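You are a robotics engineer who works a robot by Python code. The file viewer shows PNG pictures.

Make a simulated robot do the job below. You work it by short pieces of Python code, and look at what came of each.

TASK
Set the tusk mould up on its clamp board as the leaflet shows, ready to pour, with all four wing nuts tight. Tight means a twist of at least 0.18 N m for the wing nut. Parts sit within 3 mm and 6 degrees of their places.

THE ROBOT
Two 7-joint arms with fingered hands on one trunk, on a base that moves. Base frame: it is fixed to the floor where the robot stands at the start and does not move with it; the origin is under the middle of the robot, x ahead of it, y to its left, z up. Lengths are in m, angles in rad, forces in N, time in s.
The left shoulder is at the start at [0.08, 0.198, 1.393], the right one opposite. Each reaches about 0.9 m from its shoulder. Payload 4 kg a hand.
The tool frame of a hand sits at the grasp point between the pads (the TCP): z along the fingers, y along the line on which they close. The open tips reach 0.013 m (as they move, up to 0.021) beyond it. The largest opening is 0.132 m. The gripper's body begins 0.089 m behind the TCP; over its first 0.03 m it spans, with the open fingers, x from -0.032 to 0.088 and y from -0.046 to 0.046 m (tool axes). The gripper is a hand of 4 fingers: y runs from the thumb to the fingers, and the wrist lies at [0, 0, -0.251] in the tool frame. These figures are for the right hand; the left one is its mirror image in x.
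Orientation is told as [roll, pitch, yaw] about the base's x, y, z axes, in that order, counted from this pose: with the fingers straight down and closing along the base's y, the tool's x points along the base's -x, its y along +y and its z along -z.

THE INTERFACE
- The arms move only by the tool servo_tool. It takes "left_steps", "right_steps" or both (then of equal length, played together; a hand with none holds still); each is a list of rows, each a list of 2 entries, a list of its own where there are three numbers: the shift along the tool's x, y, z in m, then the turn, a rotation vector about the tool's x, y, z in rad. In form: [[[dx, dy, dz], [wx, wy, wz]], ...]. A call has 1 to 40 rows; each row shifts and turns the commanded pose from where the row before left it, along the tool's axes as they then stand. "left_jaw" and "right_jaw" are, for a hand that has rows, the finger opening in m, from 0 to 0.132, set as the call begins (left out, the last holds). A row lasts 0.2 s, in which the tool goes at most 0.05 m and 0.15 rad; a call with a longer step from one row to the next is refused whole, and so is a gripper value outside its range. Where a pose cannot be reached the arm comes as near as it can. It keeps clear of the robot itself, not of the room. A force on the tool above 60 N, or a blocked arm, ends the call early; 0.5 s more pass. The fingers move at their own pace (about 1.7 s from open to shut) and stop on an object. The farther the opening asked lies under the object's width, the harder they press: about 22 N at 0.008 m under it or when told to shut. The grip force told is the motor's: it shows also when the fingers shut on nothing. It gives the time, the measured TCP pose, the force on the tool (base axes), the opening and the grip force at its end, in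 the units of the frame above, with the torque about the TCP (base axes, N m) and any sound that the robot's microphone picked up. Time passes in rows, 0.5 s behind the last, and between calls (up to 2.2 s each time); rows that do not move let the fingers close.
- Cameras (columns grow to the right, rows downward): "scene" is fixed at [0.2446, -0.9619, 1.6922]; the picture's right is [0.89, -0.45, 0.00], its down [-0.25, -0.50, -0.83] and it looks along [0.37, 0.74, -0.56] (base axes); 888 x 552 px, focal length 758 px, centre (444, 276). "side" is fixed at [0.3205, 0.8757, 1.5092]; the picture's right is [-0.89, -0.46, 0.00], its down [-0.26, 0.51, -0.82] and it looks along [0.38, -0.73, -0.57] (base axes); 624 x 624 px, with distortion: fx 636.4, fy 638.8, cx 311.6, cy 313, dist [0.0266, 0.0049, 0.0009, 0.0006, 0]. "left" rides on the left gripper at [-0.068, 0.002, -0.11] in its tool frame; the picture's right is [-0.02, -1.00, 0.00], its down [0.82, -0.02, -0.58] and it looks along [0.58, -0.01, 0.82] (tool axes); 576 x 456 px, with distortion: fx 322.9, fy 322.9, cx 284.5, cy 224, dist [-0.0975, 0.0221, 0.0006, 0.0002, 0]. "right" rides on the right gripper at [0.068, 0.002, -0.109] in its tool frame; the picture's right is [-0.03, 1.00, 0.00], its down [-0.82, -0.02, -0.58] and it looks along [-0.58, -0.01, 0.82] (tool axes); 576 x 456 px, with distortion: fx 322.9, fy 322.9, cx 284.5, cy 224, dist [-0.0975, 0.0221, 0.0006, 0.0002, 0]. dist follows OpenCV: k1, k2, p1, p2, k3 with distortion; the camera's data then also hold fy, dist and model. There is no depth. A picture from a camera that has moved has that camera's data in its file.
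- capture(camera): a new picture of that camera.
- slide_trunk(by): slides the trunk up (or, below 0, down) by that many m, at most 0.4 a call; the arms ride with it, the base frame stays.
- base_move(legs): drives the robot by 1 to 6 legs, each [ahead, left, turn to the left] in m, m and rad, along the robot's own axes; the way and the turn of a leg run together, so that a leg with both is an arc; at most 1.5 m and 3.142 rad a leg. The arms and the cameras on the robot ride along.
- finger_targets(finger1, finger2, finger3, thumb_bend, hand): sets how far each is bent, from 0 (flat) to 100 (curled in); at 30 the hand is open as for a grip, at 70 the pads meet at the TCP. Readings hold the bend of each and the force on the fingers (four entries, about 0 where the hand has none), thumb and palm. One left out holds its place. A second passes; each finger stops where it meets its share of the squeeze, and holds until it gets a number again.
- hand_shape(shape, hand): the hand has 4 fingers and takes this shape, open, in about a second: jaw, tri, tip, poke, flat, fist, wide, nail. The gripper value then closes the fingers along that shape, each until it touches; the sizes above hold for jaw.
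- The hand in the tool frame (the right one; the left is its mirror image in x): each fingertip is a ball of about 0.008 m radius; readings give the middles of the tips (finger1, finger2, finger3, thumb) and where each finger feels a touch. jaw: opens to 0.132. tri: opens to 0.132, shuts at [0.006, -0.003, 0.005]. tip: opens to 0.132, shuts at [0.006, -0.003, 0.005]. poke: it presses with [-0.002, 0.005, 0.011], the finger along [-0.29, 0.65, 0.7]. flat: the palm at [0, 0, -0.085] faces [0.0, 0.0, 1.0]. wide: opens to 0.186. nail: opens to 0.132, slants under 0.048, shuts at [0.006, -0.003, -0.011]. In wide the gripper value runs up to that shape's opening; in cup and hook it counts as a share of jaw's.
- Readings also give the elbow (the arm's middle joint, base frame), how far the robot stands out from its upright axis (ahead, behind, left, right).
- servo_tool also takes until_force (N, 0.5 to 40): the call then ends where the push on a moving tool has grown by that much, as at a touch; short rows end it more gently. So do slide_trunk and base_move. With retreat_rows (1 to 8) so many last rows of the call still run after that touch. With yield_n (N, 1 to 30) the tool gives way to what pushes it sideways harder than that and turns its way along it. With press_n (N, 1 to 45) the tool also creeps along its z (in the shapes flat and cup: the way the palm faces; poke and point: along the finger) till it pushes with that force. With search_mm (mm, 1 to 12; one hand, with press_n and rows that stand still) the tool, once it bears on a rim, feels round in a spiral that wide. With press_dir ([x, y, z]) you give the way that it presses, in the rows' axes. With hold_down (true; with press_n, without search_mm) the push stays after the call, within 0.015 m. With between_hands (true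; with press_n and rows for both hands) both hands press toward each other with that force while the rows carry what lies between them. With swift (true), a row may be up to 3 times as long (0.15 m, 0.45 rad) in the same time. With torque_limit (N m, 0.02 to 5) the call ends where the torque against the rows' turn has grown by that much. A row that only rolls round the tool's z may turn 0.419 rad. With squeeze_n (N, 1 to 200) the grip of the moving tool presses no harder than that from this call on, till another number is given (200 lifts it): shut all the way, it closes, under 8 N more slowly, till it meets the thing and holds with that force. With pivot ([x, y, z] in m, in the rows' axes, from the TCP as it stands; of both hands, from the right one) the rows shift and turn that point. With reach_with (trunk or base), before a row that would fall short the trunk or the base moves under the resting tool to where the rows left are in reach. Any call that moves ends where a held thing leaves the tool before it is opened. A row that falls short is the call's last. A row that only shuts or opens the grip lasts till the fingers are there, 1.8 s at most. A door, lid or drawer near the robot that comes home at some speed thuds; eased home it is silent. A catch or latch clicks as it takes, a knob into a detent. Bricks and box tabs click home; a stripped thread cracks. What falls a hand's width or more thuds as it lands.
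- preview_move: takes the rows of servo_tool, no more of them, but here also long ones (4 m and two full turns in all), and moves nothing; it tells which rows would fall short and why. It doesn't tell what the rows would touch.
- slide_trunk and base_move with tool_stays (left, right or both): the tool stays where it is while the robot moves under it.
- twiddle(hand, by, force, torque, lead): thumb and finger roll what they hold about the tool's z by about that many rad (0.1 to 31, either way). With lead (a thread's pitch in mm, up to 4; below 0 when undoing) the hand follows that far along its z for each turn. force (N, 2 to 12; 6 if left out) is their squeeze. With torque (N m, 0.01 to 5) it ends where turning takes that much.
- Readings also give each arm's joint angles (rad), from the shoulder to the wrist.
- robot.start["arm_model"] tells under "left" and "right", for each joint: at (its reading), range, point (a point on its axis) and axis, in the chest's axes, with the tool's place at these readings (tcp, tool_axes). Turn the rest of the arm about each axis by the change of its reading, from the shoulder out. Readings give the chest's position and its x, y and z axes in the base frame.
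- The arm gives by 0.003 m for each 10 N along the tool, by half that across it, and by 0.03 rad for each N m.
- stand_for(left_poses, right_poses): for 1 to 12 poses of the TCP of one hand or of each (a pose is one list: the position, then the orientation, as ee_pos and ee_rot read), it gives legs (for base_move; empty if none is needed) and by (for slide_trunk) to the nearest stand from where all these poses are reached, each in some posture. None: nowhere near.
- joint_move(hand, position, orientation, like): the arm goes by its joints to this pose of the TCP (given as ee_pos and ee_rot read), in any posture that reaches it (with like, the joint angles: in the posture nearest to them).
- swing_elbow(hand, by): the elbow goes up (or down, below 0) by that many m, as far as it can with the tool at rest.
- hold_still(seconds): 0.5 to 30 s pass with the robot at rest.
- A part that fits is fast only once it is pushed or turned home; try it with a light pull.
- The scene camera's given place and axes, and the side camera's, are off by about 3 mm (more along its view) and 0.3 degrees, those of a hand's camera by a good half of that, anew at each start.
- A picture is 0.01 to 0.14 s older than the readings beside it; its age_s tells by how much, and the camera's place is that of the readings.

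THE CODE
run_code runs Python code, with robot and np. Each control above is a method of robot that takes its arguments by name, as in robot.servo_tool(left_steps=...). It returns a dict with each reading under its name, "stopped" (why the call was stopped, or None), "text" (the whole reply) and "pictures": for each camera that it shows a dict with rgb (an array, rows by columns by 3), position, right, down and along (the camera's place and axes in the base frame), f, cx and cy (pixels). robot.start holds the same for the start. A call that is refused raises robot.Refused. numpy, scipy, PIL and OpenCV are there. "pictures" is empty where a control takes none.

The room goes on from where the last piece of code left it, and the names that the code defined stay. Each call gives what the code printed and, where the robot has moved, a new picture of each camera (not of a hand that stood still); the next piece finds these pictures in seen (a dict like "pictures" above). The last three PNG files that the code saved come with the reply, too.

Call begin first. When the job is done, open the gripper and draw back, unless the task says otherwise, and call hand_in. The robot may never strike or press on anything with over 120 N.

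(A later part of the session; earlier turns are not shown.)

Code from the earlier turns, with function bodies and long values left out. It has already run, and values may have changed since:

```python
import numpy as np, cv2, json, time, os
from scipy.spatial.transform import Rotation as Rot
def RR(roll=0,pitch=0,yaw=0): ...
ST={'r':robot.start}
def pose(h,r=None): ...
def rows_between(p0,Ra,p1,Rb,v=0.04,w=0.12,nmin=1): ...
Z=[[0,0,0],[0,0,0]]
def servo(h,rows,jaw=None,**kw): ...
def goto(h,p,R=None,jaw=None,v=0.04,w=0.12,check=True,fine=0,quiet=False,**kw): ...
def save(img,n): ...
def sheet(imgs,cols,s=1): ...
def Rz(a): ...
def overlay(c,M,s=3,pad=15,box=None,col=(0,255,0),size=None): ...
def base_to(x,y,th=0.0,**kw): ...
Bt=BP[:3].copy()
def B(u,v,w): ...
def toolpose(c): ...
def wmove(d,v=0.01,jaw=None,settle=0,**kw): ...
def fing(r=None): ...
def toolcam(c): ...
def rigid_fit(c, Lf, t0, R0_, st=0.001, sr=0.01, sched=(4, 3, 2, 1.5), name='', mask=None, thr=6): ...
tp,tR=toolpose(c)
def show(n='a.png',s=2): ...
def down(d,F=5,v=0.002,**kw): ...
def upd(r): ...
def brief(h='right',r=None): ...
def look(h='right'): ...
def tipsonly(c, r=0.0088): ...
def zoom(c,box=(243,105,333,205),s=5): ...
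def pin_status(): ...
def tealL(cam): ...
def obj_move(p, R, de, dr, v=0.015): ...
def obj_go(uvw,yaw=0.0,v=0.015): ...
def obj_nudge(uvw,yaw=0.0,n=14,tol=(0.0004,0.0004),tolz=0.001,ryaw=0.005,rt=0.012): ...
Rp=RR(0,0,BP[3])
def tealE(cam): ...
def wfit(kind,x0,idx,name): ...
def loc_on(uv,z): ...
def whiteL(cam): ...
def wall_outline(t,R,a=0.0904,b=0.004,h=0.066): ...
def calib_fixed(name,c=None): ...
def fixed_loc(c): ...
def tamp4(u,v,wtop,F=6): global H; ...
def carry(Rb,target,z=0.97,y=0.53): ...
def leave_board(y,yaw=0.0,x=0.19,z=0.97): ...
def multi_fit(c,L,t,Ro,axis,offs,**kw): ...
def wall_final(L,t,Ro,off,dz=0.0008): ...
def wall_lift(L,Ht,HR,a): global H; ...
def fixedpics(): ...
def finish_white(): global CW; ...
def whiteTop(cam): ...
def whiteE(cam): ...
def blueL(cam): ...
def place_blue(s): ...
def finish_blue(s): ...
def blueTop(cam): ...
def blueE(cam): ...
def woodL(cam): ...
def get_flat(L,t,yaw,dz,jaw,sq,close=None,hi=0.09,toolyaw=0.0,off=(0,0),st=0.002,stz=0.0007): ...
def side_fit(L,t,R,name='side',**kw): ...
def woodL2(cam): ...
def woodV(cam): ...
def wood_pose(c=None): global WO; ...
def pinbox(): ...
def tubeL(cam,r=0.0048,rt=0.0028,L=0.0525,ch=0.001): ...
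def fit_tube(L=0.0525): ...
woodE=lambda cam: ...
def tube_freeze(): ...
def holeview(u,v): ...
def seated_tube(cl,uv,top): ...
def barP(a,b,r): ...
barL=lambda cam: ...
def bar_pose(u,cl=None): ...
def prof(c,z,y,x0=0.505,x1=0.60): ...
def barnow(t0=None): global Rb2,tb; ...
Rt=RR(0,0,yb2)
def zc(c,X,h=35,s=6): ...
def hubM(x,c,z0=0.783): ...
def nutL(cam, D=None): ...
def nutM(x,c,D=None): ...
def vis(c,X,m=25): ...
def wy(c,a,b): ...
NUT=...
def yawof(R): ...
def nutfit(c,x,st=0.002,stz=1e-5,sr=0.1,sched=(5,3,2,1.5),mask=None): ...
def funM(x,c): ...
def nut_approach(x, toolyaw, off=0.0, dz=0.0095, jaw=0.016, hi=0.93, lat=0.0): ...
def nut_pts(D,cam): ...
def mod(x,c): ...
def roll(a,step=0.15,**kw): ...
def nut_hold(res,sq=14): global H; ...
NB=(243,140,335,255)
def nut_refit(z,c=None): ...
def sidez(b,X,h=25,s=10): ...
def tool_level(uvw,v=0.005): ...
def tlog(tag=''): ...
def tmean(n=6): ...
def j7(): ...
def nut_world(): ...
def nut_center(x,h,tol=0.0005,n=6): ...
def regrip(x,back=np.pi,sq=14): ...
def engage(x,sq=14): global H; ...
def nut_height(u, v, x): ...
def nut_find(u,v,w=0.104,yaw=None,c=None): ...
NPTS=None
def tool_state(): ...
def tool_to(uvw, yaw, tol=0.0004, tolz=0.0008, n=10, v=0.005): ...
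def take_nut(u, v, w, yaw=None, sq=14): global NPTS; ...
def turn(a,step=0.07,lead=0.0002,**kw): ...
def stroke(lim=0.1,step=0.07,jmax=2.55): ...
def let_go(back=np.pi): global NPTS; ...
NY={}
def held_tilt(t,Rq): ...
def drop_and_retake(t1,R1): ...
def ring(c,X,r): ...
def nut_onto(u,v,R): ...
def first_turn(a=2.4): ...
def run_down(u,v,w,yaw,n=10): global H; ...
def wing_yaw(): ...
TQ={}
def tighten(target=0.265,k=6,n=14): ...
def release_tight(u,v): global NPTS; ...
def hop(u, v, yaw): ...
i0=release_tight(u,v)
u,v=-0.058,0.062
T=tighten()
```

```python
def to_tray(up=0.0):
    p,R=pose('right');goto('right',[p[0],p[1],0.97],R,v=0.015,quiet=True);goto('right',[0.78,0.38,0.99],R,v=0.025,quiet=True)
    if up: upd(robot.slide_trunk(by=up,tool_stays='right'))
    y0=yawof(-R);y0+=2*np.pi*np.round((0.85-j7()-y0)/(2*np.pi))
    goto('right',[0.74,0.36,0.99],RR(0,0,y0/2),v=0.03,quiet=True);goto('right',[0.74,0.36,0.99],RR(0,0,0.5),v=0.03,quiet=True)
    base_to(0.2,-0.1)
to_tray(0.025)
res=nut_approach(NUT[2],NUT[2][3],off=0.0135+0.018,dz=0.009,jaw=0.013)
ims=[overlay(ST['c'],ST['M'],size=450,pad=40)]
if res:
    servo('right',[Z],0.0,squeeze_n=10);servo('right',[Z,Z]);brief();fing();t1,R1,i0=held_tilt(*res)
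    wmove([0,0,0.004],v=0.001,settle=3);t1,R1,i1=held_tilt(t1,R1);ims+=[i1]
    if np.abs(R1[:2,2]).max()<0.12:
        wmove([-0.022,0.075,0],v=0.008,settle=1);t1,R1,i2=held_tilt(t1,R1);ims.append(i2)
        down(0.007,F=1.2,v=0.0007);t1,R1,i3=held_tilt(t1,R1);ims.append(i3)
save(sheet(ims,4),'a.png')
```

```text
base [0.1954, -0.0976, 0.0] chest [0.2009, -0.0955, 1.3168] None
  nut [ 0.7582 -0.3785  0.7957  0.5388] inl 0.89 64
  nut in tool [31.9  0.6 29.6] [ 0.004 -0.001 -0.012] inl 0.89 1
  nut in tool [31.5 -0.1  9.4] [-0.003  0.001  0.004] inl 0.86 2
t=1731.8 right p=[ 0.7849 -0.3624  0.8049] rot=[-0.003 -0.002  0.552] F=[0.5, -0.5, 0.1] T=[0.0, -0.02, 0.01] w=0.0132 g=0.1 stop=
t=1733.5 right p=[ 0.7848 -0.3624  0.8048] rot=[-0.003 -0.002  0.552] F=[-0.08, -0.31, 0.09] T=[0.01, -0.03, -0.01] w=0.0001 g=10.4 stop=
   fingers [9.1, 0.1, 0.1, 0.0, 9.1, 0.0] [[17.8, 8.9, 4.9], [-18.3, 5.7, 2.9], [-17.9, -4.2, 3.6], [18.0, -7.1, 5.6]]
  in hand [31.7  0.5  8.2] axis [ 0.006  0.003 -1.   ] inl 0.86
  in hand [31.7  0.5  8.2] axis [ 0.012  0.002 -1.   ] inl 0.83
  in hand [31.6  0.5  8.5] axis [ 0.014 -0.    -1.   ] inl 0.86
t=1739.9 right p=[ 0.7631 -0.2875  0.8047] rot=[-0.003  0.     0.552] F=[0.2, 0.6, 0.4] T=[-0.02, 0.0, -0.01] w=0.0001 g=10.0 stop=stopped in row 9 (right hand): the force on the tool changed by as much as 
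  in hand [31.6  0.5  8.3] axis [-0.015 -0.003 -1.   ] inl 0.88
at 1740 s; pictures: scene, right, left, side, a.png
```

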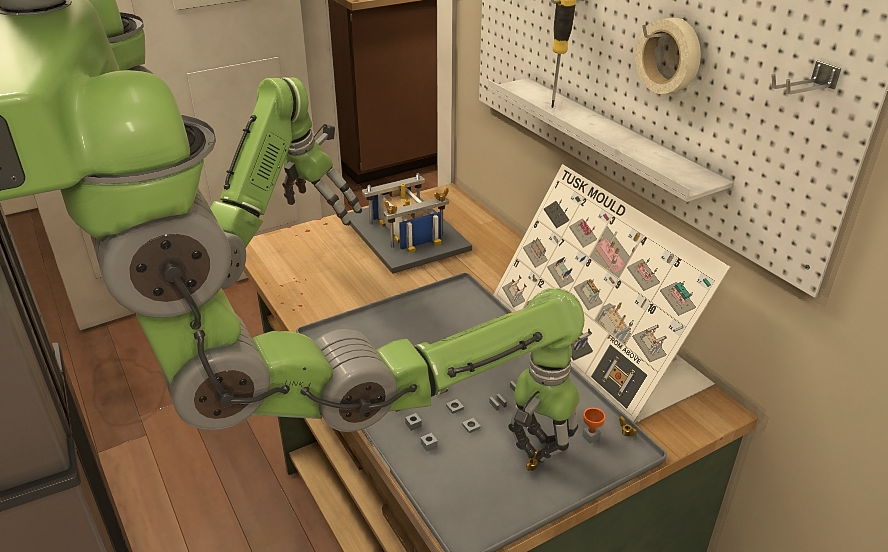

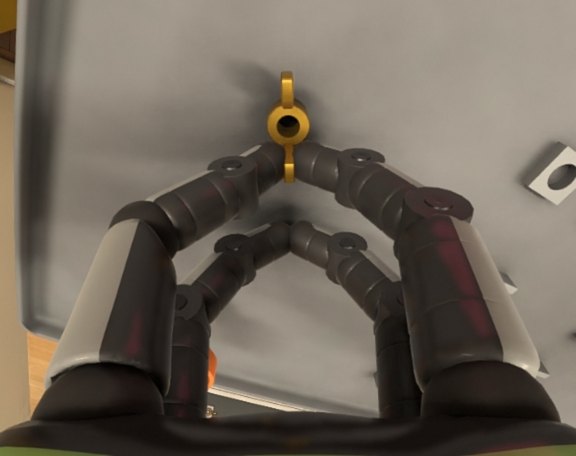

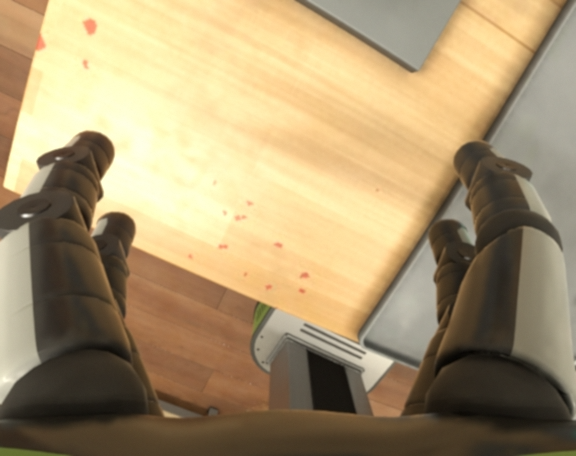

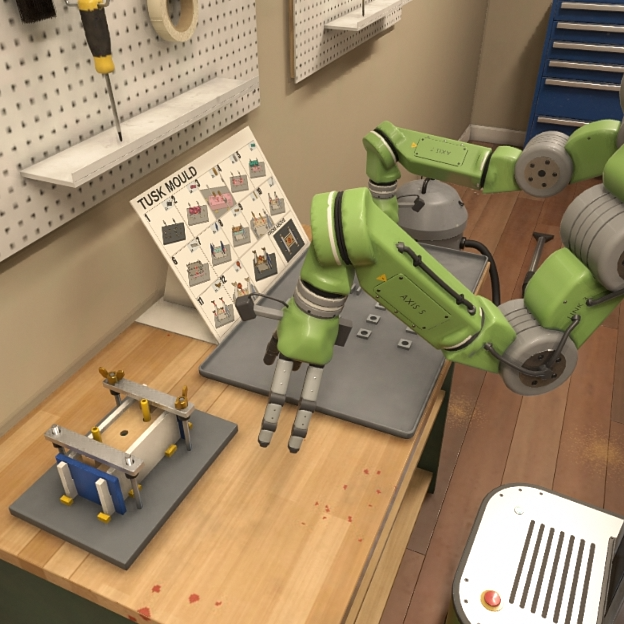

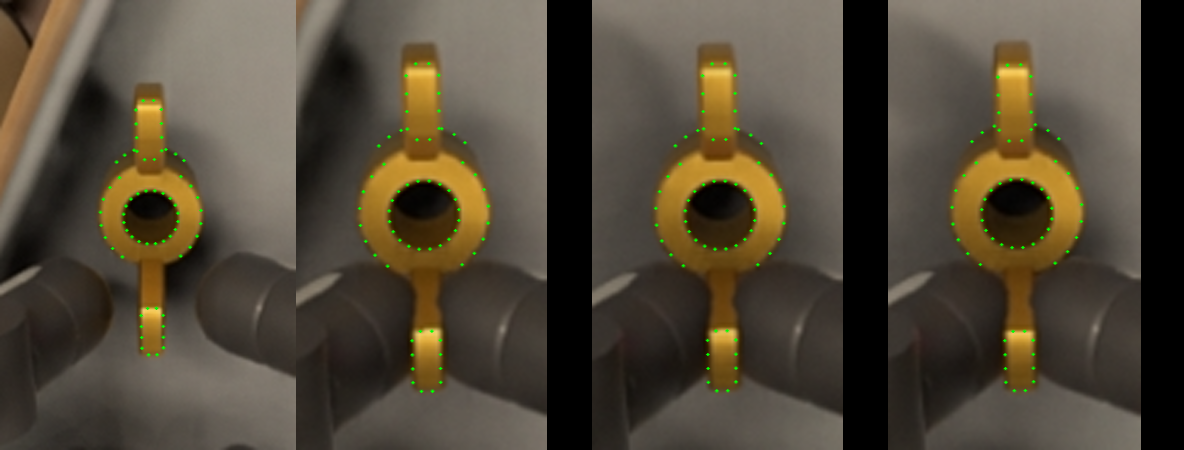

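```python
x=drop_and_retake(t1,R1);print(x)
res=nut_approach(x,x[3],hi=None)
i0=nut_hold(res);i1=nut_refit(res[0][2]-0.0003);save(sheet([i0[:,:920],i1],2),'a.png')
u,v=0.058,-0.062
carry(Rp,np.array([0.82,0.45,0.975]),z=0.99)
r=upd(robot.slide_trunk(by=1.27-ST['r']['chest position'][2],tool_stays='right'));print(r['chest position'],r['stopped'])
bb=nut_onto(u,v,Rp);show('c.png')
a,b=fixedpics();save(sheet([zoom(ST['c'],NB,5),sidez(a,B(u,v,0.105)),sidez(b,B(u,v,0.105))],3),'b.png')
```

```text
[ 0.7361 -0.3038  0.7957  0.5514]
  nut [ 0.735  -0.3031  0.7957  0.5378] inl 0.85 66
  nut in tool [-1.1  0.1 30.5] [-0.003 -0.005 -0.014] inl 0.85 0
  nut in tool [ 0.5 -0.3  9. ] [0.002 0.002 0.012] inl 0.79 3
t=1749.7 right p=[ 0.7354 -0.303   0.8044] rot=[ 0.002 -0.002  0.553] F=[0.7, -0.2, -0.4] T=[0.03, 0.02, 0.01] w=0.0149 g=0.1 stop=
t=1751.4 right p=[ 0.7354 -0.303   0.8043] rot=[ 0.002 -0.002  0.553] F=[-0.31, -0.3, 0.21] T=[0.04, -0.03, -0.02] w=0.0001 g=14.0 stop=
   fingers [12.3, 12.5, 12.4, 0.0, 12.2, 0.0] [[17.8, 7.4, 5.2], [-17.9, 8.1, 5.2], [-18.4, -6.3, 5.3], [18.5, -6.8, 4.5]]
   fingers [12.3, 12.5, 12.5, 0.0, 12.2, 0.0] [[17.8, 7.4, 5.2], [-17.9, 8.1, 5.2], [-18.4, -6.3, 5.3], [18.5, -6.8, 4.5]]
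  held n=41 med=0.12 inl=0.85 d(mm)=[ 0.51  0.86 -1.91] r(mrad)=[  3.2   1.3 -14.1]
  held [1.   0.6  7.05] axis [-0.003  0.005 -1.   ] wing [-1.     0.002  0.003]
  held n=41 med=0.17 inl=0.85 d(mm)=[-0.08  0.03  0.  ] r(mrad)=[ 15.5  -3.5 -12.4]
  held [-0.01  0.62  8.66] axis [ 0.004  0.016 -1.   ] wing [-1.     0.012 -0.003] foot [-0.06  0.43 21.06]
base [0.2283, 0.53, 0.005] chest [0.2324, 0.5301, 1.3197] None
[0.2336, 0.5323, 1.2729] None
[-0.246, 1.012, 0.389, 0.335, 2.389, 2.157, -0.536] [0.2337, 0.5324, 1.2728]
  foot err mm [-1.68 -0.45 21.46] axis [-1. 14.] n 132 inl 0.78 held 0.83 [-0.02 -0.09  0.  ] F [-0.4, 0.4, -1.5]
  foot err mm [-0.11 -0.48  1.26] axis [-2. 15.] n 116 inl 0.71 held 0.85 [ 0.03 -0.09  0.  ] F [-0.3, 0.1, -0.5]
  foot err mm [ 0.04 -0.43 10.23] axis [-2. 16.] n 118 inl 0.69 held 0.80 [ 0.01 -0.08  0.  ] F [-0.3, 0.1, -0.5]
  foot err mm [ 0.56 -0.68 -1.06] axis [-3.  6.] n 113 inl 0.78 held 0.80 [ 0.03 -0.06  0.  ] F [0.1, 0.2, -0.4]
  nudge True [[0.5, -0.7, -0.3], [-0.1, 0.4, -0.4], [-0.2, 0.3, -0.1], [0.2, -0.4, -0.2], [0.1, -0.4, -0.2], [0.1, -0.3, -0.2], [0.1, -0.3, -0.2], [-0.4, 1.0, -0.4], [0.2, -0.4, 0.2], [-0.0, -0.4, -0.0], [-0.1, -0.4, -0.1], [0.0, -0.4, -0.1], [0.4, 0.5, -0.4], [-0.5, 0.8, -0.6], [0.2, -0.0, 0.7]]
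  foot [ 58.17 -62.   103.92] axis [-5.  7.] F [0.1, 0.2, 0.4] held 0.88
t=1782.6 right p=[0.9148 0.4867 0.9106] rot=[0.012 0.    1.604] F=[-1.9, 0.2, 0.3] T=[0.0, 0.04, -0.03] w=0.0003 g=13.8 stop=stopped in row 15 (right hand): the force on the tool changed by as much as
  foot [ 58.23 -62.05  93.05] axis [-4. 22.] F [-1.9, 0.2, 0.3] held 0.86
   fingers [13.5, 12.7, 12.0, 0.1, 12.8, 0.0] [[17.8, 7.4, 5.2], [-17.9, 8.1, 5.2], [-18.4, -6.3, 5.3], [18.3, -7.0, 4.9]]
at 1783 s; pictures: scene, right, left, side, a.png, c.png, b.png
```

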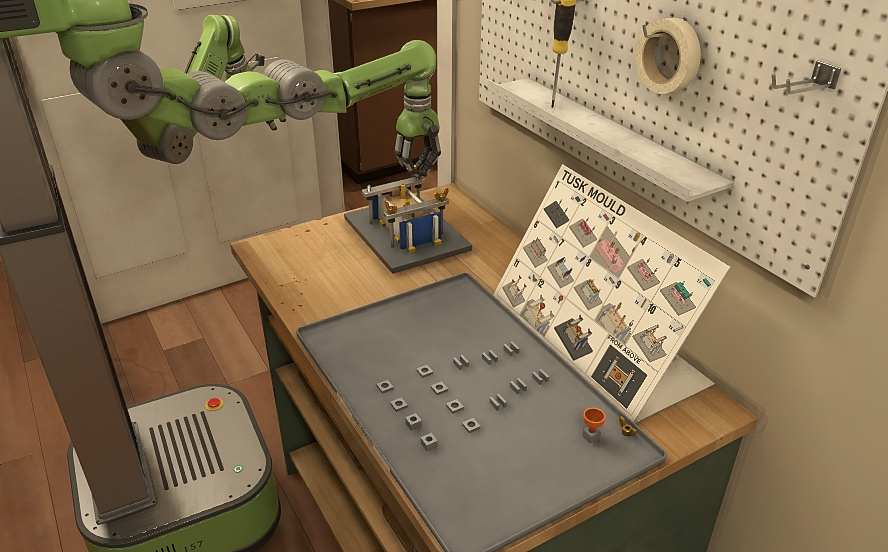

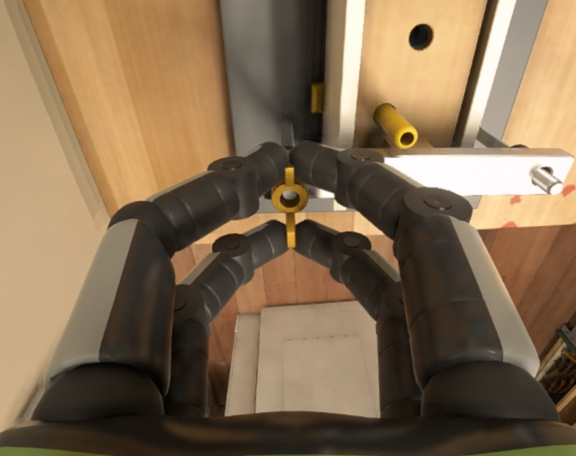

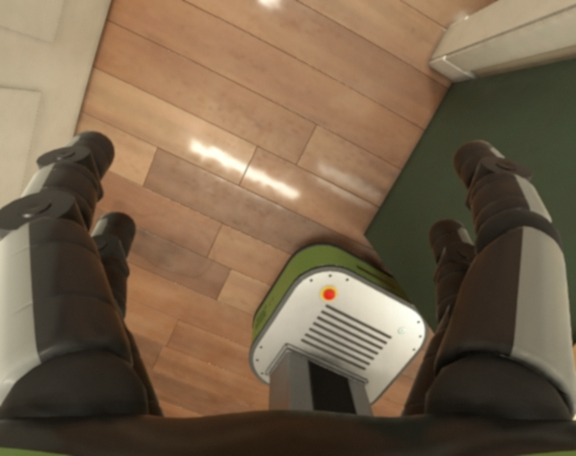

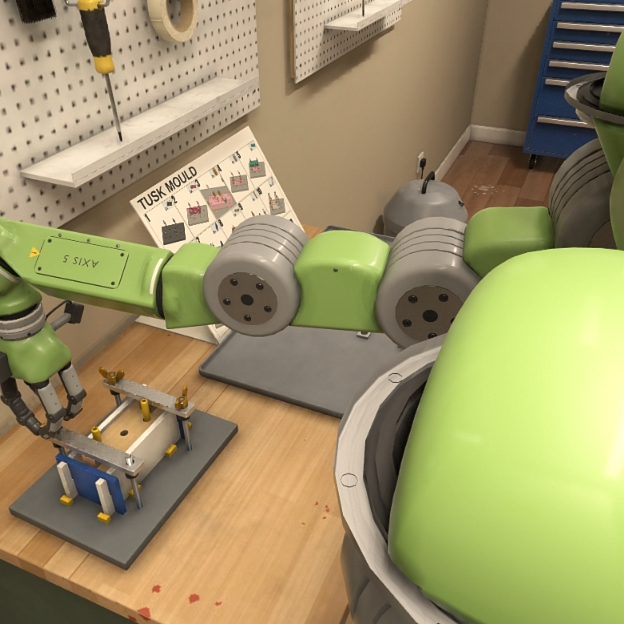

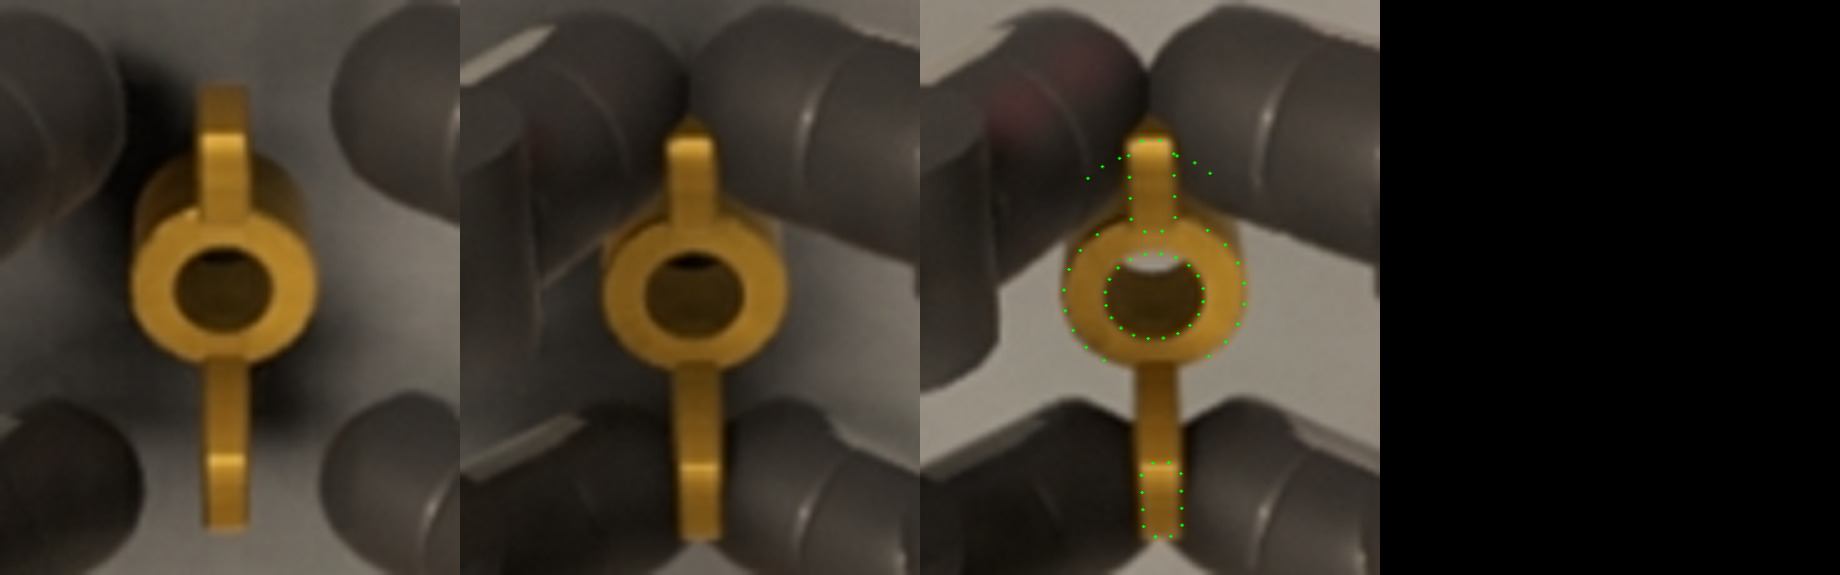

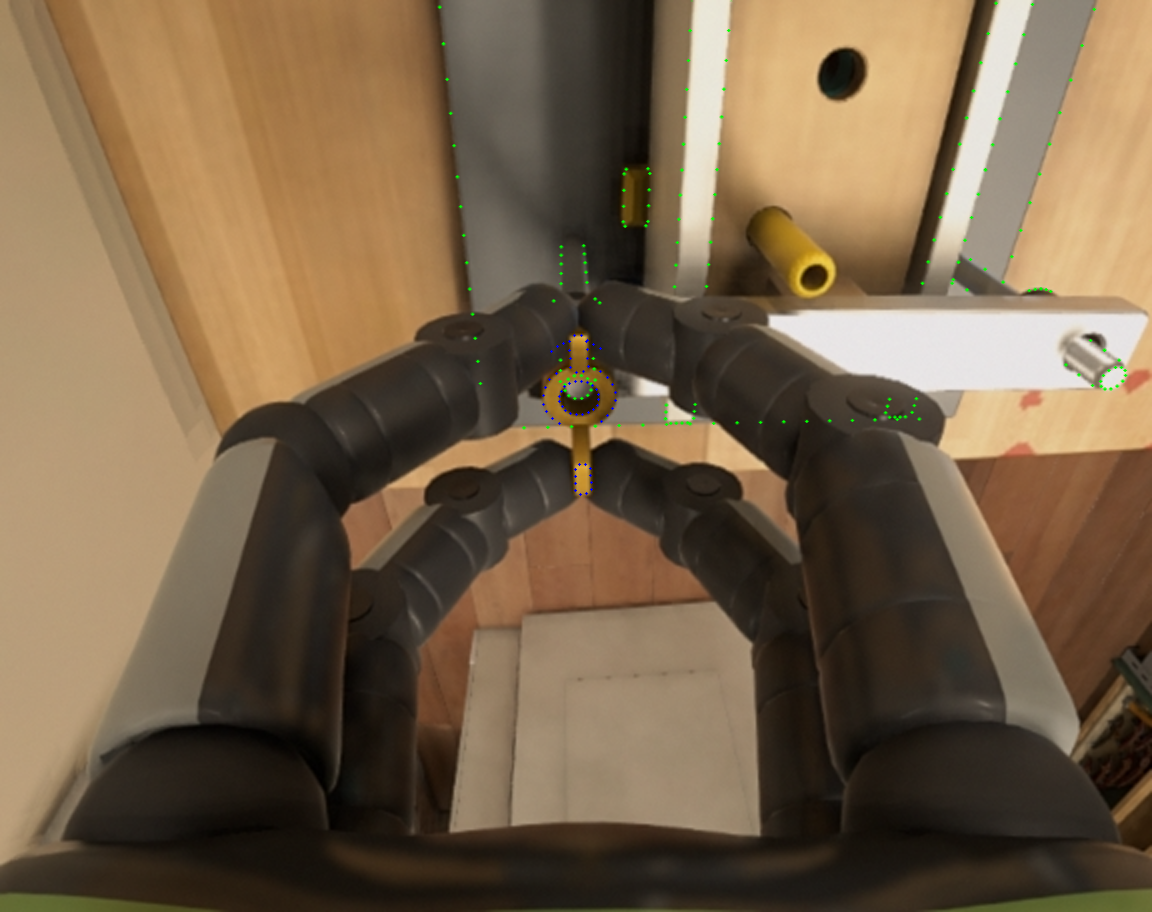

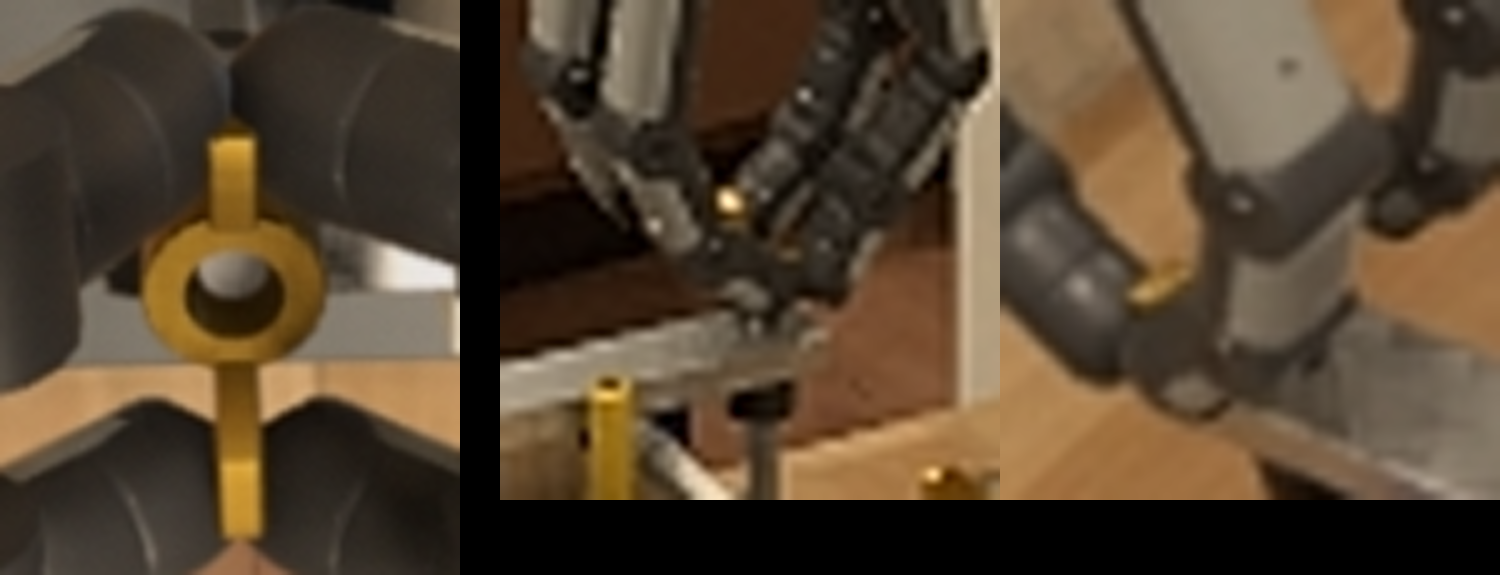

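```python
st=first_turn(2.6);pin_status()
if not st:
    yaw=let_go()
    done=run_down(u,v,0.1050,yaw,n=9);print(done)
    a,b=fixedpics();save(sheet([zoom(look(),NB,5),sidez(a,B(u,v,0.105)),sidez(b,B(u,v,0.105))],3),'b.png')
```

```text
first z=0.9098 xy [0.9147, 0.4864] yaw -1.003 j7 2.06 F [3.1, -0.4, 2.3] T [0.02, -0.05, 0.04] fing [14.0, 14.1, 11.9, 0.1, 13.1]  []
  foot [ 58.58 -62.09  93.  ] axis [ 7. -2.] F [3.1, -0.4, 2.3] held 0.91
  nut at [ 58.6 -61.9 107. ] foot 94.6 yaw -0.976 n 66 inl 0.82 | board n 161 inl 0.81 shift [0.  2.2 0.8]
t=1800.4 right p=[0.9153 0.4861 0.9103] rot=[-0.005 -0.009  2.148] F=[-0.1, 0.4, -0.9] T=[0.04, 0.02, -0.01] w=0.0173 g=0.1 stop=
  centred (np.True_, [-0.1, -0.2, -1.0], [-4.0, 0.0, -12.0], 1) (np.True_, [-0.0, -0.2, 0.1], [-3.0, 2.0, -5.0], 1)
gripped z=0.9094 xy [0.9147, 0.486] yaw 2.157 j7 -1.02 F [0.12, 0.36, 0.16] T [-0.03, -0.05, 0.0] fing [13.0, 11.4, 11.8, 0.0, 12.8]  []
fwd z=0.9087 xy [0.9144, 0.4859] yaw 0.561 j7 0.52 F [-3.2, 2.7, 0.2] T [0.03, -0.02, 0.07] fing [14.2, 13.5, 11.0, 0.0, 13.0]  []
fwd z=0.9092 xy [0.9139, 0.4871] yaw -1.045 j7 2.10 F [-0.6, 4.2, -0.2] T [-0.08, -0.06, 0.02] fing [13.4, 12.8, 11.6, 0.0, 13.2]  []
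fwd z=0.9092 xy [0.9144, 0.4872] yaw -1.492 j7 2.55 F [-0.8, 3.5, -0.7] T [-0.03, 0.02, 0.05] fing [13.1, 11.8, 11.5, 0.0, 13.9]  []
  nut at [ 57.3 -62.  105.6] foot 93.2 yaw -1.467 n 65 inl 0.82 | board n 138 inl 0.77 shift [-0.2  0.2  1. ]
t=1822.5 right p=[0.9149 0.4867 0.909 ] rot=[-0.001 -0.001  1.66 ] F=[-0.1, 0.7, 0.1] T=[-0.01, 0.02, 0.01] w=0.0166 g=0.0 stop=
  centred (np.True_, [-0.1, 0.1, -1.0], [-1.0, 3.0, -16.0], 1) (np.True_, [0.1, -0.0, 0.6], [-3.0, 3.0, -15.0], 0)
gripped z=0.9077 xy [0.9156, 0.4879] yaw 1.661 j7 -0.53 F [0.24, 0.03, -0.02] T [-0.05, -0.04, 0.0] fing [12.7, 11.9, 12.1, 0.0, 12.9]  []
fwd z=0.9074 xy [0.9152, 0.4878] yaw 0.067 j7 1.01 F [4.0, -0.6, 0.9] T [-0.01, 0.02, 0.03] fing [12.0, 12.4, 12.4, 0.0, 13.3]  []
fwd z=0.9085 xy [0.915, 0.4867] yaw -1.471 j7 2.53 F [0.3, 0.2, -0.1] T [0.03, -0.04, 0.01] fing [12.7, 12.2, 11.5, 0.0, 13.1]  []
  nut at [ 57.6 -62.  104.7] foot 92.3 yaw -1.445 n 66 inl 0.82 | board n 138 inl 0.75 shift [-0.1 -0.2  0.5]
t=1842.8 right p=[0.9156 0.4878 0.91  ] rot=[ 0.001 -0.007  1.699] F=[-0.6, -0.4, 0.6] T=[-0.01, -0.01, -0.01] w=0.0155 g=0.0 stop=
  centred (np.True_, [0.4, -0.4, -0.3], [0.0, 8.0, 0.0], 1) (np.True_, [0.1, 0.4, 0.4], [0.0, -0.0, 0.0], 8)
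gripped z=0.9087 xy [0.915, 0.4863] yaw 1.697 j7 -0.55 F [0.1, 0.17, 0.27] T [-0.06, 0.02, 0.0] fing [12.8, 11.9, 11.6, 0.0, 12.8]  []
fwd z=0.9084 xy [0.9147, 0.4858] yaw 0.099 j7 0.99 F [-2.8, -1.8, 0.2] T [-0.01, 0.04, 0.02] fing [12.9, 11.8, 11.6, 0.1, 14.5]  []
fwd z=0.9081 xy [0.9141, 0.4878] yaw -1.460 j7 2.53 F [-1.0, 0.8, 0.3] T [0.05, -0.01, 0.03] fing [12.9, 11.8, 11.4, 0.0, 14.2]  []
  nut at [ 57.4 -62.  104.3] foot 91.9 yaw -1.453 n 66 inl 0.80 | board n 142 inl 0.74 shift [-0.2 -0.3  0.2]
t=1866.8 right p=[0.9137 0.4884 0.9087] rot=[0.003 0.004 1.683] F=[0.0, 0.1, -0.8] T=[-0.02, 0.05, 0.02] w=0.0167 g=0.1 stop=
  centred (np.True_, [-0.5, -0.5, 0.6], [2.0, -4.0, -6.0], 1) (np.True_, [-0.1, -0.1, -0.3], [-2.0, 4.0, 1.0], 1)
gripped z=0.9082 xy [0.9147, 0.4867] yaw 1.692 j7 -0.54 F [-0.74, 0.67, -0.28] T [-0.02, 0.01, 0.0] fing [12.7, 12.9, 12.3, 0.1, 12.3]  []
fwd z=0.9071 xy [0.915, 0.487] yaw 0.091 j7 1.01 F [-0.4, 0.8, -2.3] T [0.05, -0.01, 0.03] fing [12.1, 13.2, 12.2, 0.1, 12.2]  []
fwd z=0.9085 xy [0.9145, 0.4869] yaw -1.450 j7 2.52 F [1.7, -2.4, -1.8] T [0.01, -0.01, 0.04] fing [12.0, 13.2, 11.7, 0.0, 12.6]  []
  nut at [ 57.3 -62.  103.9] foot 91.5 yaw -1.451 n 66 inl 0.80 | board n 140 inl 0.75 shift [ 0.7 -1.1  0.4]
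t=1887.6 right p=[0.9147 0.4867 0.9071] rot=[ 0.004 -0.002  1.692] F=[-0.6, -0.3, -0.5] T=[0.02, -0.04, -0.01] w=0.0164 g=0.1 stop=
  centred (np.True_, [-0.1, 0.3, -0.6], [2.0, 3.0, 0.0], 1) (np.True_, [0.2, -0.0, 0.6], [2.0, 2.0, 1.0], 0)
gripped z=0.9069 xy [0.9149, 0.4867] yaw 1.692 j7 -0.55 F [0.15, -0.01, 0.17] T [-0.03, 0.02, -0.02] fing [12.4, 12.1, 12.8, 0.1, 11.5]  []
fwd z=0.9068 xy [0.9148, 0.4868] yaw 0.091 j7 1.00 F [-1.4, 0.5, -0.1] T [-0.01, 0.0, 0.05] fing [11.9, 12.9, 12.1, 0.0, 12.0]  []
fwd z=0.9067 xy [0.915, 0.4869] yaw -1.446 j7 2.52 F [1.2, 0.8, -1.6] T [0.0, -0.02, 0.0] fing [12.1, 11.7, 11.5, 0.1, 12.3]  []
  nut at [ 57.3 -61.9 103.5] foot 91.1 yaw -1.421 n 65 inl 0.78 | board n 142 inl 0.74 shift [-0.2 -0.3  0.3]
t=1907.7 right p=[0.9144 0.4884 0.9077] rot=[-0.001 -0.004  1.722] F=[-0.3, -0.8, -0.5] T=[-0.01, -0.03, 0.02] w=0.0156 g=0.1 stop=
  centred (np.True_, [-0.2, 0.0, -0.1], [-0.0, 3.0, -1.0], 1) (np.True_, [-0.2, 0.0, -0.1], [-3.0, 3.0, -1.0], 3)
gripped z=0.9064 xy [0.914, 0.4873] yaw 1.722 j7 -0.58 F [-0.02, -0.03, -0.33] T [-0.04, -0.02, 0.0] fing [12.1, 12.0, 11.5, 0.1, 12.8]  []
fwd z=0.9073 xy [0.9155, 0.487] yaw 0.119 j7 0.97 F [1.3, 0.3, 0.0] T [-0.02, -0.03, 0.03] fing [11.6, 12.4, 11.7, 0.0, 13.0]  []
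fwd z=0.9056 xy [0.915, 0.4872] yaw -1.453 j7 2.52 F [-0.5, 1.0, -1.1] T [0.04, 0.0, 0.01] fing [12.2, 12.2, 11.5, 0.1, 13.0]  []
  nut at [ 57.1 -62.  103.1] foot 90.7 yaw -1.447 n 66 inl 0.88 | board n 141 inl 0.70 shift [-0.1 -1.3 -0.3]
t=1929.5 right p=[0.9151 0.4869 0.9056] rot=[ 0.001 -0.003  1.692] F=[0.1, 0.2, 0.5] T=[-0.02, -0.02, -0.01] w=0.0172 g=0.1 stop=
  centred (np.True_, [0.6, 0.3, -0.4], [-3.0, 2.0, -4.0], 1) (np.True_, [0.0, 0.0, -0.7], [-2.0, 2.0, -4.0], 2)
gripped z=0.9068 xy [0.9149, 0.4865] yaw 1.693 j7 -0.54 F [-0.68, 0.56, -0.11] T [-0.01, 0.01, 0.01] fing [11.9, 12.6, 11.5, 0.1, 11.7]  []
fwd z=0.9067 xy [0.9152, 0.4866] yaw 0.092 j7 1.00 F [2.0, 0.2, -1.6] T [0.03, -0.07, 0.02] fing [11.2, 12.1, 11.8, 0.0, 12.1]  []
fwd z=0.9066 xy [0.9152, 0.4863] yaw -1.454 j7 2.53 F [2.6, -0.4, 1.4] T [0.01, -0.04, 0.05] fing [11.5, 13.2, 11.0, 0.0, 11.3]  []
  nut at [ 57.3 -62.  102.3] foot 89.9 yaw -1.441 n 65 inl 0.80 | board n 144 inl 0.72 shift [-0.  -0.2 -0.3]
t=1951.0 right p=[0.9139 0.4872 0.9059] rot=[0.007 0.001 1.695] F=[-0.6, -0.9, 0.0] T=[-0.03, 0.0, -0.01] w=0.0159 g=0.1 stop=
  centred (np.True_, [0.1, -0.1, -0.8], [5.0, -1.0, -7.0], 1) (np.True_, [0.0, 0.1, -0.2], [-7.0, 0.0, 1.0], 2)
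gripped z=0.9056 xy [0.9152, 0.4863] yaw 1.703 j7 -0.55 F [0.44, -0.1, -0.28] T [-0.02, 0.0, 0.03] fing [13.1, 11.6, 11.4, 0.1, 13.4]  []
fwd z=0.9055 xy [0.9153, 0.486] yaw 1.004 j7 0.13 F [-1.2, -0.5, 0.1] T [0.01, -0.01, 0.04] fing [13.6, 13.2, 12.2, 0.1, 13.5] stopped in row 10 (right hand): the torque grew by the amount asked; the commanded pose is now the measured on []
True
at 1957 s; pictures: scene, right, side, b.png
```

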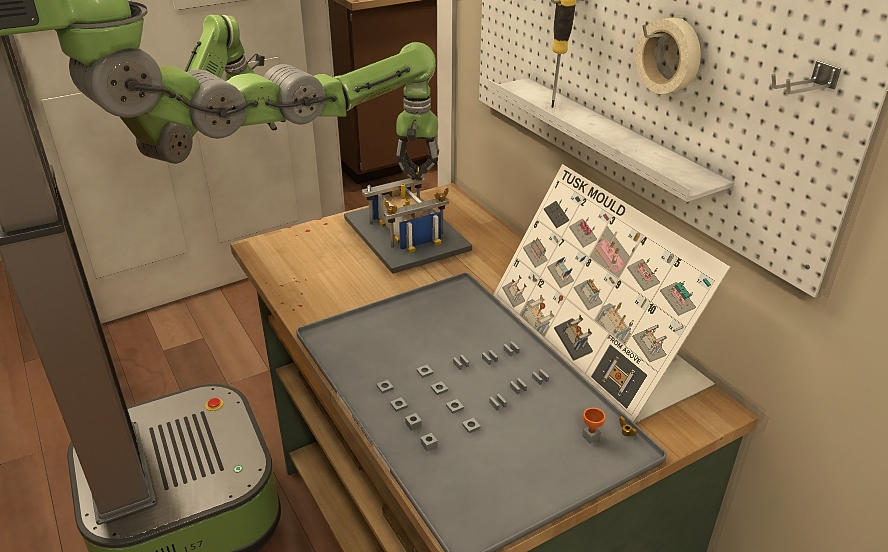

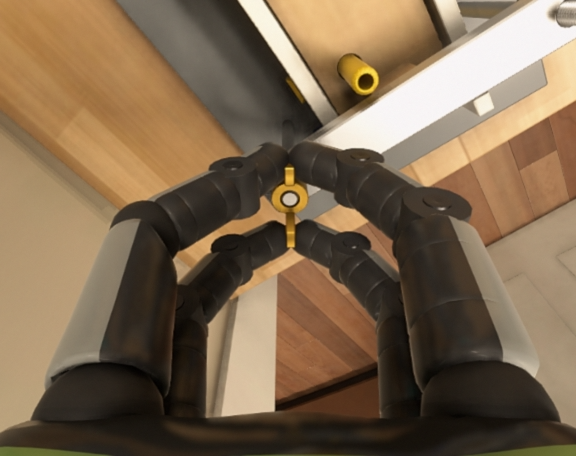

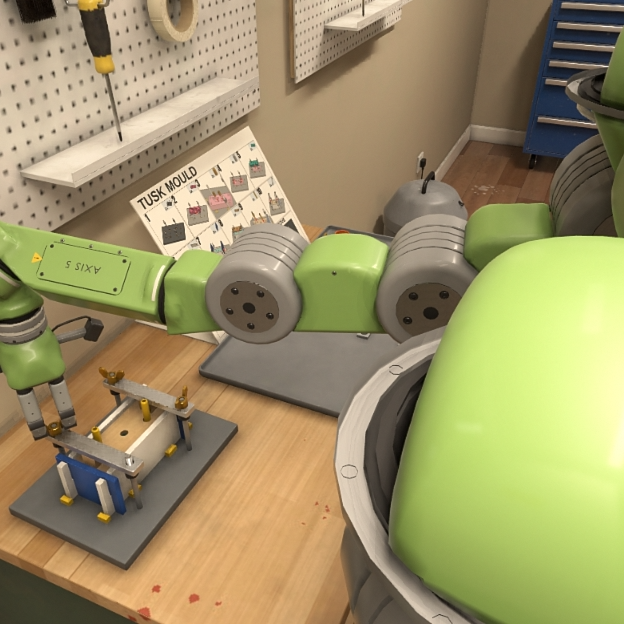

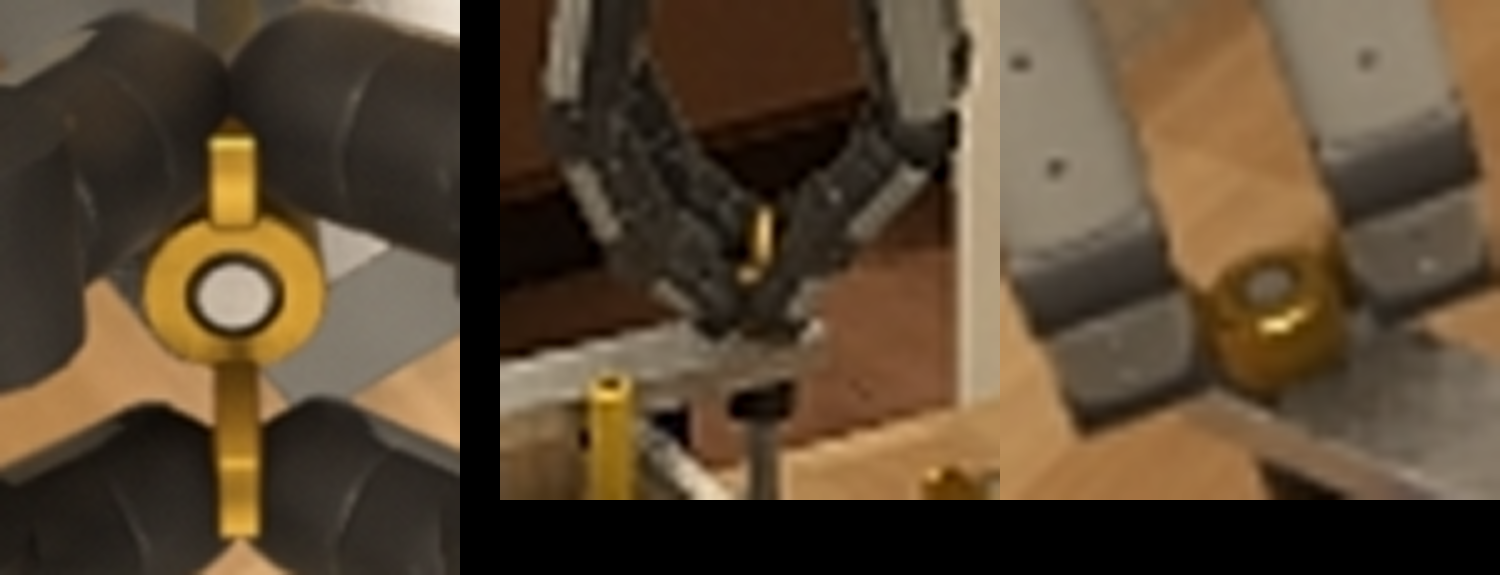

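```python
T=tighten(0.27);print(T)
if T:
    i0=release_tight(u,v)
    to_tray(0.04)
    x=NUT[3].copy();Rt=RR(0,0,x[3])
    goto('right',[0.85,-0.345,0.93],Rt,v=0.03,jaw=0.0095,quiet=True)
    p,R=pose('right');tp=x[:3]+Rz(x[3])@[-0.0325,0,0]
    print(robot.preview_move(right_steps=rows_between(p,R,tp+[0,0,0.08],Rt,0.03)+[[[0,0,0.035],[0,0,0]]]*2)['text'])
    goto('right',tp+[0,0,0.08],Rt,v=0.015);servo('right',[Z]*3);print(ST['r']['right_joint angles'],ST['r']['chest position'])
    c=look();x=nutfit(c,x,mask=tipsonly(c),sched=(6,4,2,1.5));print(x,ST['fit']);save(sheet([i0,overlay(c,ST['M'],size=450,pad=40)],2),'a.png')
```

```text
yaw 0.946 wing 0.950 (lag 0.005 inl 0.79) T=0.125 F=[-1.   0.4 -0. ] []
  yaw 0.699 wing 0.713 (lag 0.015 inl 0.98) T=0.162 F=[-0.4 -0.   0.1] []
  yaw 0.449 wing 0.497 (lag 0.048 inl 0.90) T=0.220 F=[-1.8 -1.7  0.1] []
  yaw 0.302 wing 0.359 (lag 0.056 inl 0.79) T=0.262 F=[-0.7 -0.2 -0.2] []
  yaw 0.257 wing 0.317 (lag 0.059 inl 0.83) T=0.273 F=[-0.9 -0.3  0.2] []
0.2733333333333334
  final torque 0.273
  nut at [ 58.2 -61.4 102.2] foot 89.8 yaw 0.296 n 66 inl 0.86 | board n 155 inl 0.88 shift [0.3 0.3 0.8]
base [0.2002, -0.0963, -0.001] chest [0.2, -0.0936, 1.3136] None
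right hand would fall short: row 3, 4, 5 (row 3: the arm is stretched; short by 0.017 m and 0.0 rad; the last pose is in reach with the trunk moved by -0.15 m; with reach_with the robot looks for a place from which the rows are in reach)
right fingertips at the last pose, as now bent (base frame): [[0.9, -0.362, 0.801], [0.901, -0.326, 0.801], [0.926, -0.325, 0.801], [0.926, -0.361, 0.8]]
Traceback (most recent call last):
  File "code141", line 9, in <module>
    goto('right',tp+[0,0,0.08],Rt,v=0.015);servo('right',[Z]*3);print(ST['r']['right_joint angles'],ST['r']['chest position'])
    ~~~~^^^^^^^^^^^^^^^^^^^^^^^^^^^^^^^^^^
  File "code5", line 13, in goto
    if not pv_ok(pv): raise RuntimeError('preview: '+pv['text'])
                      ^^^^^^^^^^^^^^^^^^^^^^^^^^^^^^^^^^^^^^^^^^
RuntimeError: preview: right hand would fall short: row 6 (row 6: the arm is stretched; short by 0.013 m and 0.0 rad; the last pose is in reach with the trunk moved by -0.1 m; with reach_with the robot looks for a place from which the rows are in reach)
right fingertips at the last pose, as now bent (base frame): [[0.9, -0.361, 0.87], [0.901, -0.325, 0.87], [0.926, -0.325, 0.87], [0.926, -0.361, 0.869]]
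at 2004 s; pictures: scene, right, left, side
```

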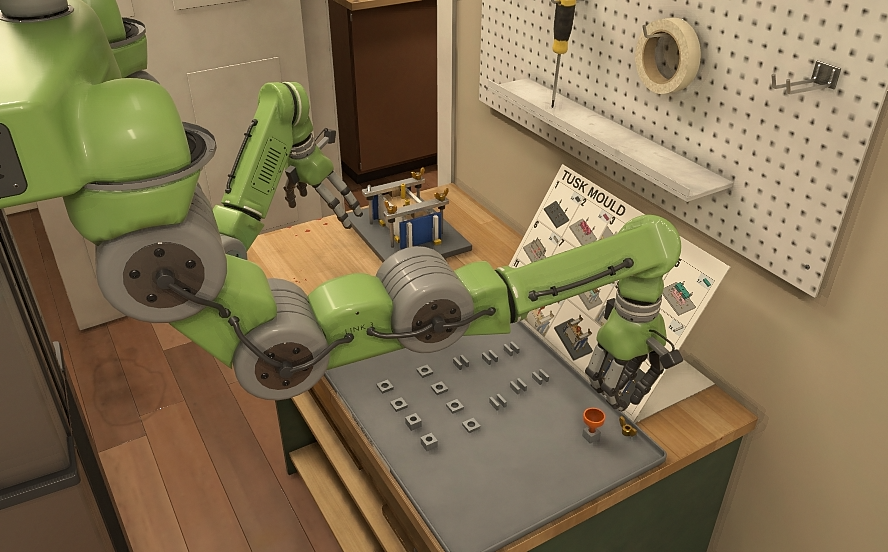

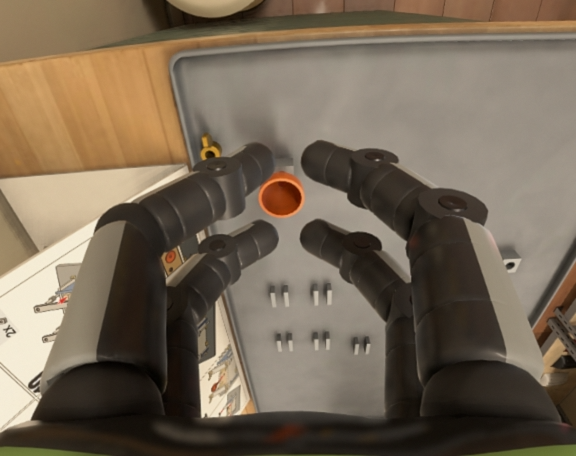

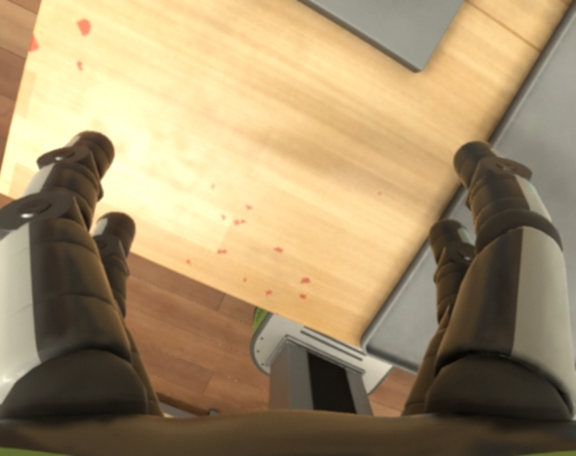

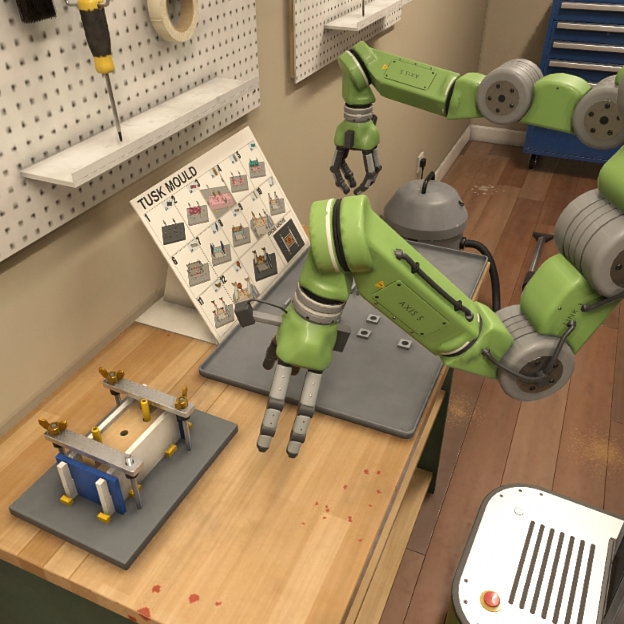

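```python
base_to(0.25,-0.14,tool_stays='right')
r=upd(robot.slide_trunk(by=-0.06,tool_stays='both'));print(r['chest position'],r['stopped'],r['left_ee_pos'],r['right_ee_pos'])
p,R=pose('right')
print(robot.preview_move(right_steps=rows_between(p,R,tp+[0,0,0.08],Rt,0.03)+[[[0,0,0.035],[0,0,0]]]*2)['text'])
goto('right',tp+[0,0,0.085],Rt,v=0.015);servo('right',[Z]*3);print(ST['r']['right_joint angles'],ST['r']['chest position'])
c=look();x=nutfit(c,x,mask=tipsonly(c),sched=(6,4,2,1.5));print(x,ST['fit']);save(overlay(c,ST['M'],size=600,pad=50),'a.png')
```

```text
base [0.2476, -0.1414, -0.004] chest [0.2518, -0.1395, 1.3117] None
  >> {'right hand out of reach, approached as far as the arm can': 'row 1'}
[0.2499, -0.1392, 1.306] None [0.6894, 0.3096, 0.9472] [0.849, -0.3473, 0.9298]
every row is in reach
right fingertips at the last pose, as now bent (base frame): [[0.902, -0.36, 0.801], [0.902, -0.324, 0.801], [0.927, -0.324, 0.801], [0.928, -0.36, 0.8]]
t=2010.5 right p=[ 0.9145 -0.3414  0.8806] rot=[0.003 0.    1.593] F=[1.2, -0.1, 1.4] T=[0.05, 0.0, -0.02] w=0.0089 g=0.0 stop=
[0.009, 0.691, 0.555, 0.365, 2.501, 1.963, -0.675] [0.2513, -0.1389, 1.3065]
[ 0.9125 -0.3119  0.7957  1.5957] {'n': np.int64(65), 'med': np.float64(0.13071999669036502), 'inl': np.float64(0.9384615384615385)}
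at 2011 s; pictures: scene, right, left, side, a.png
```

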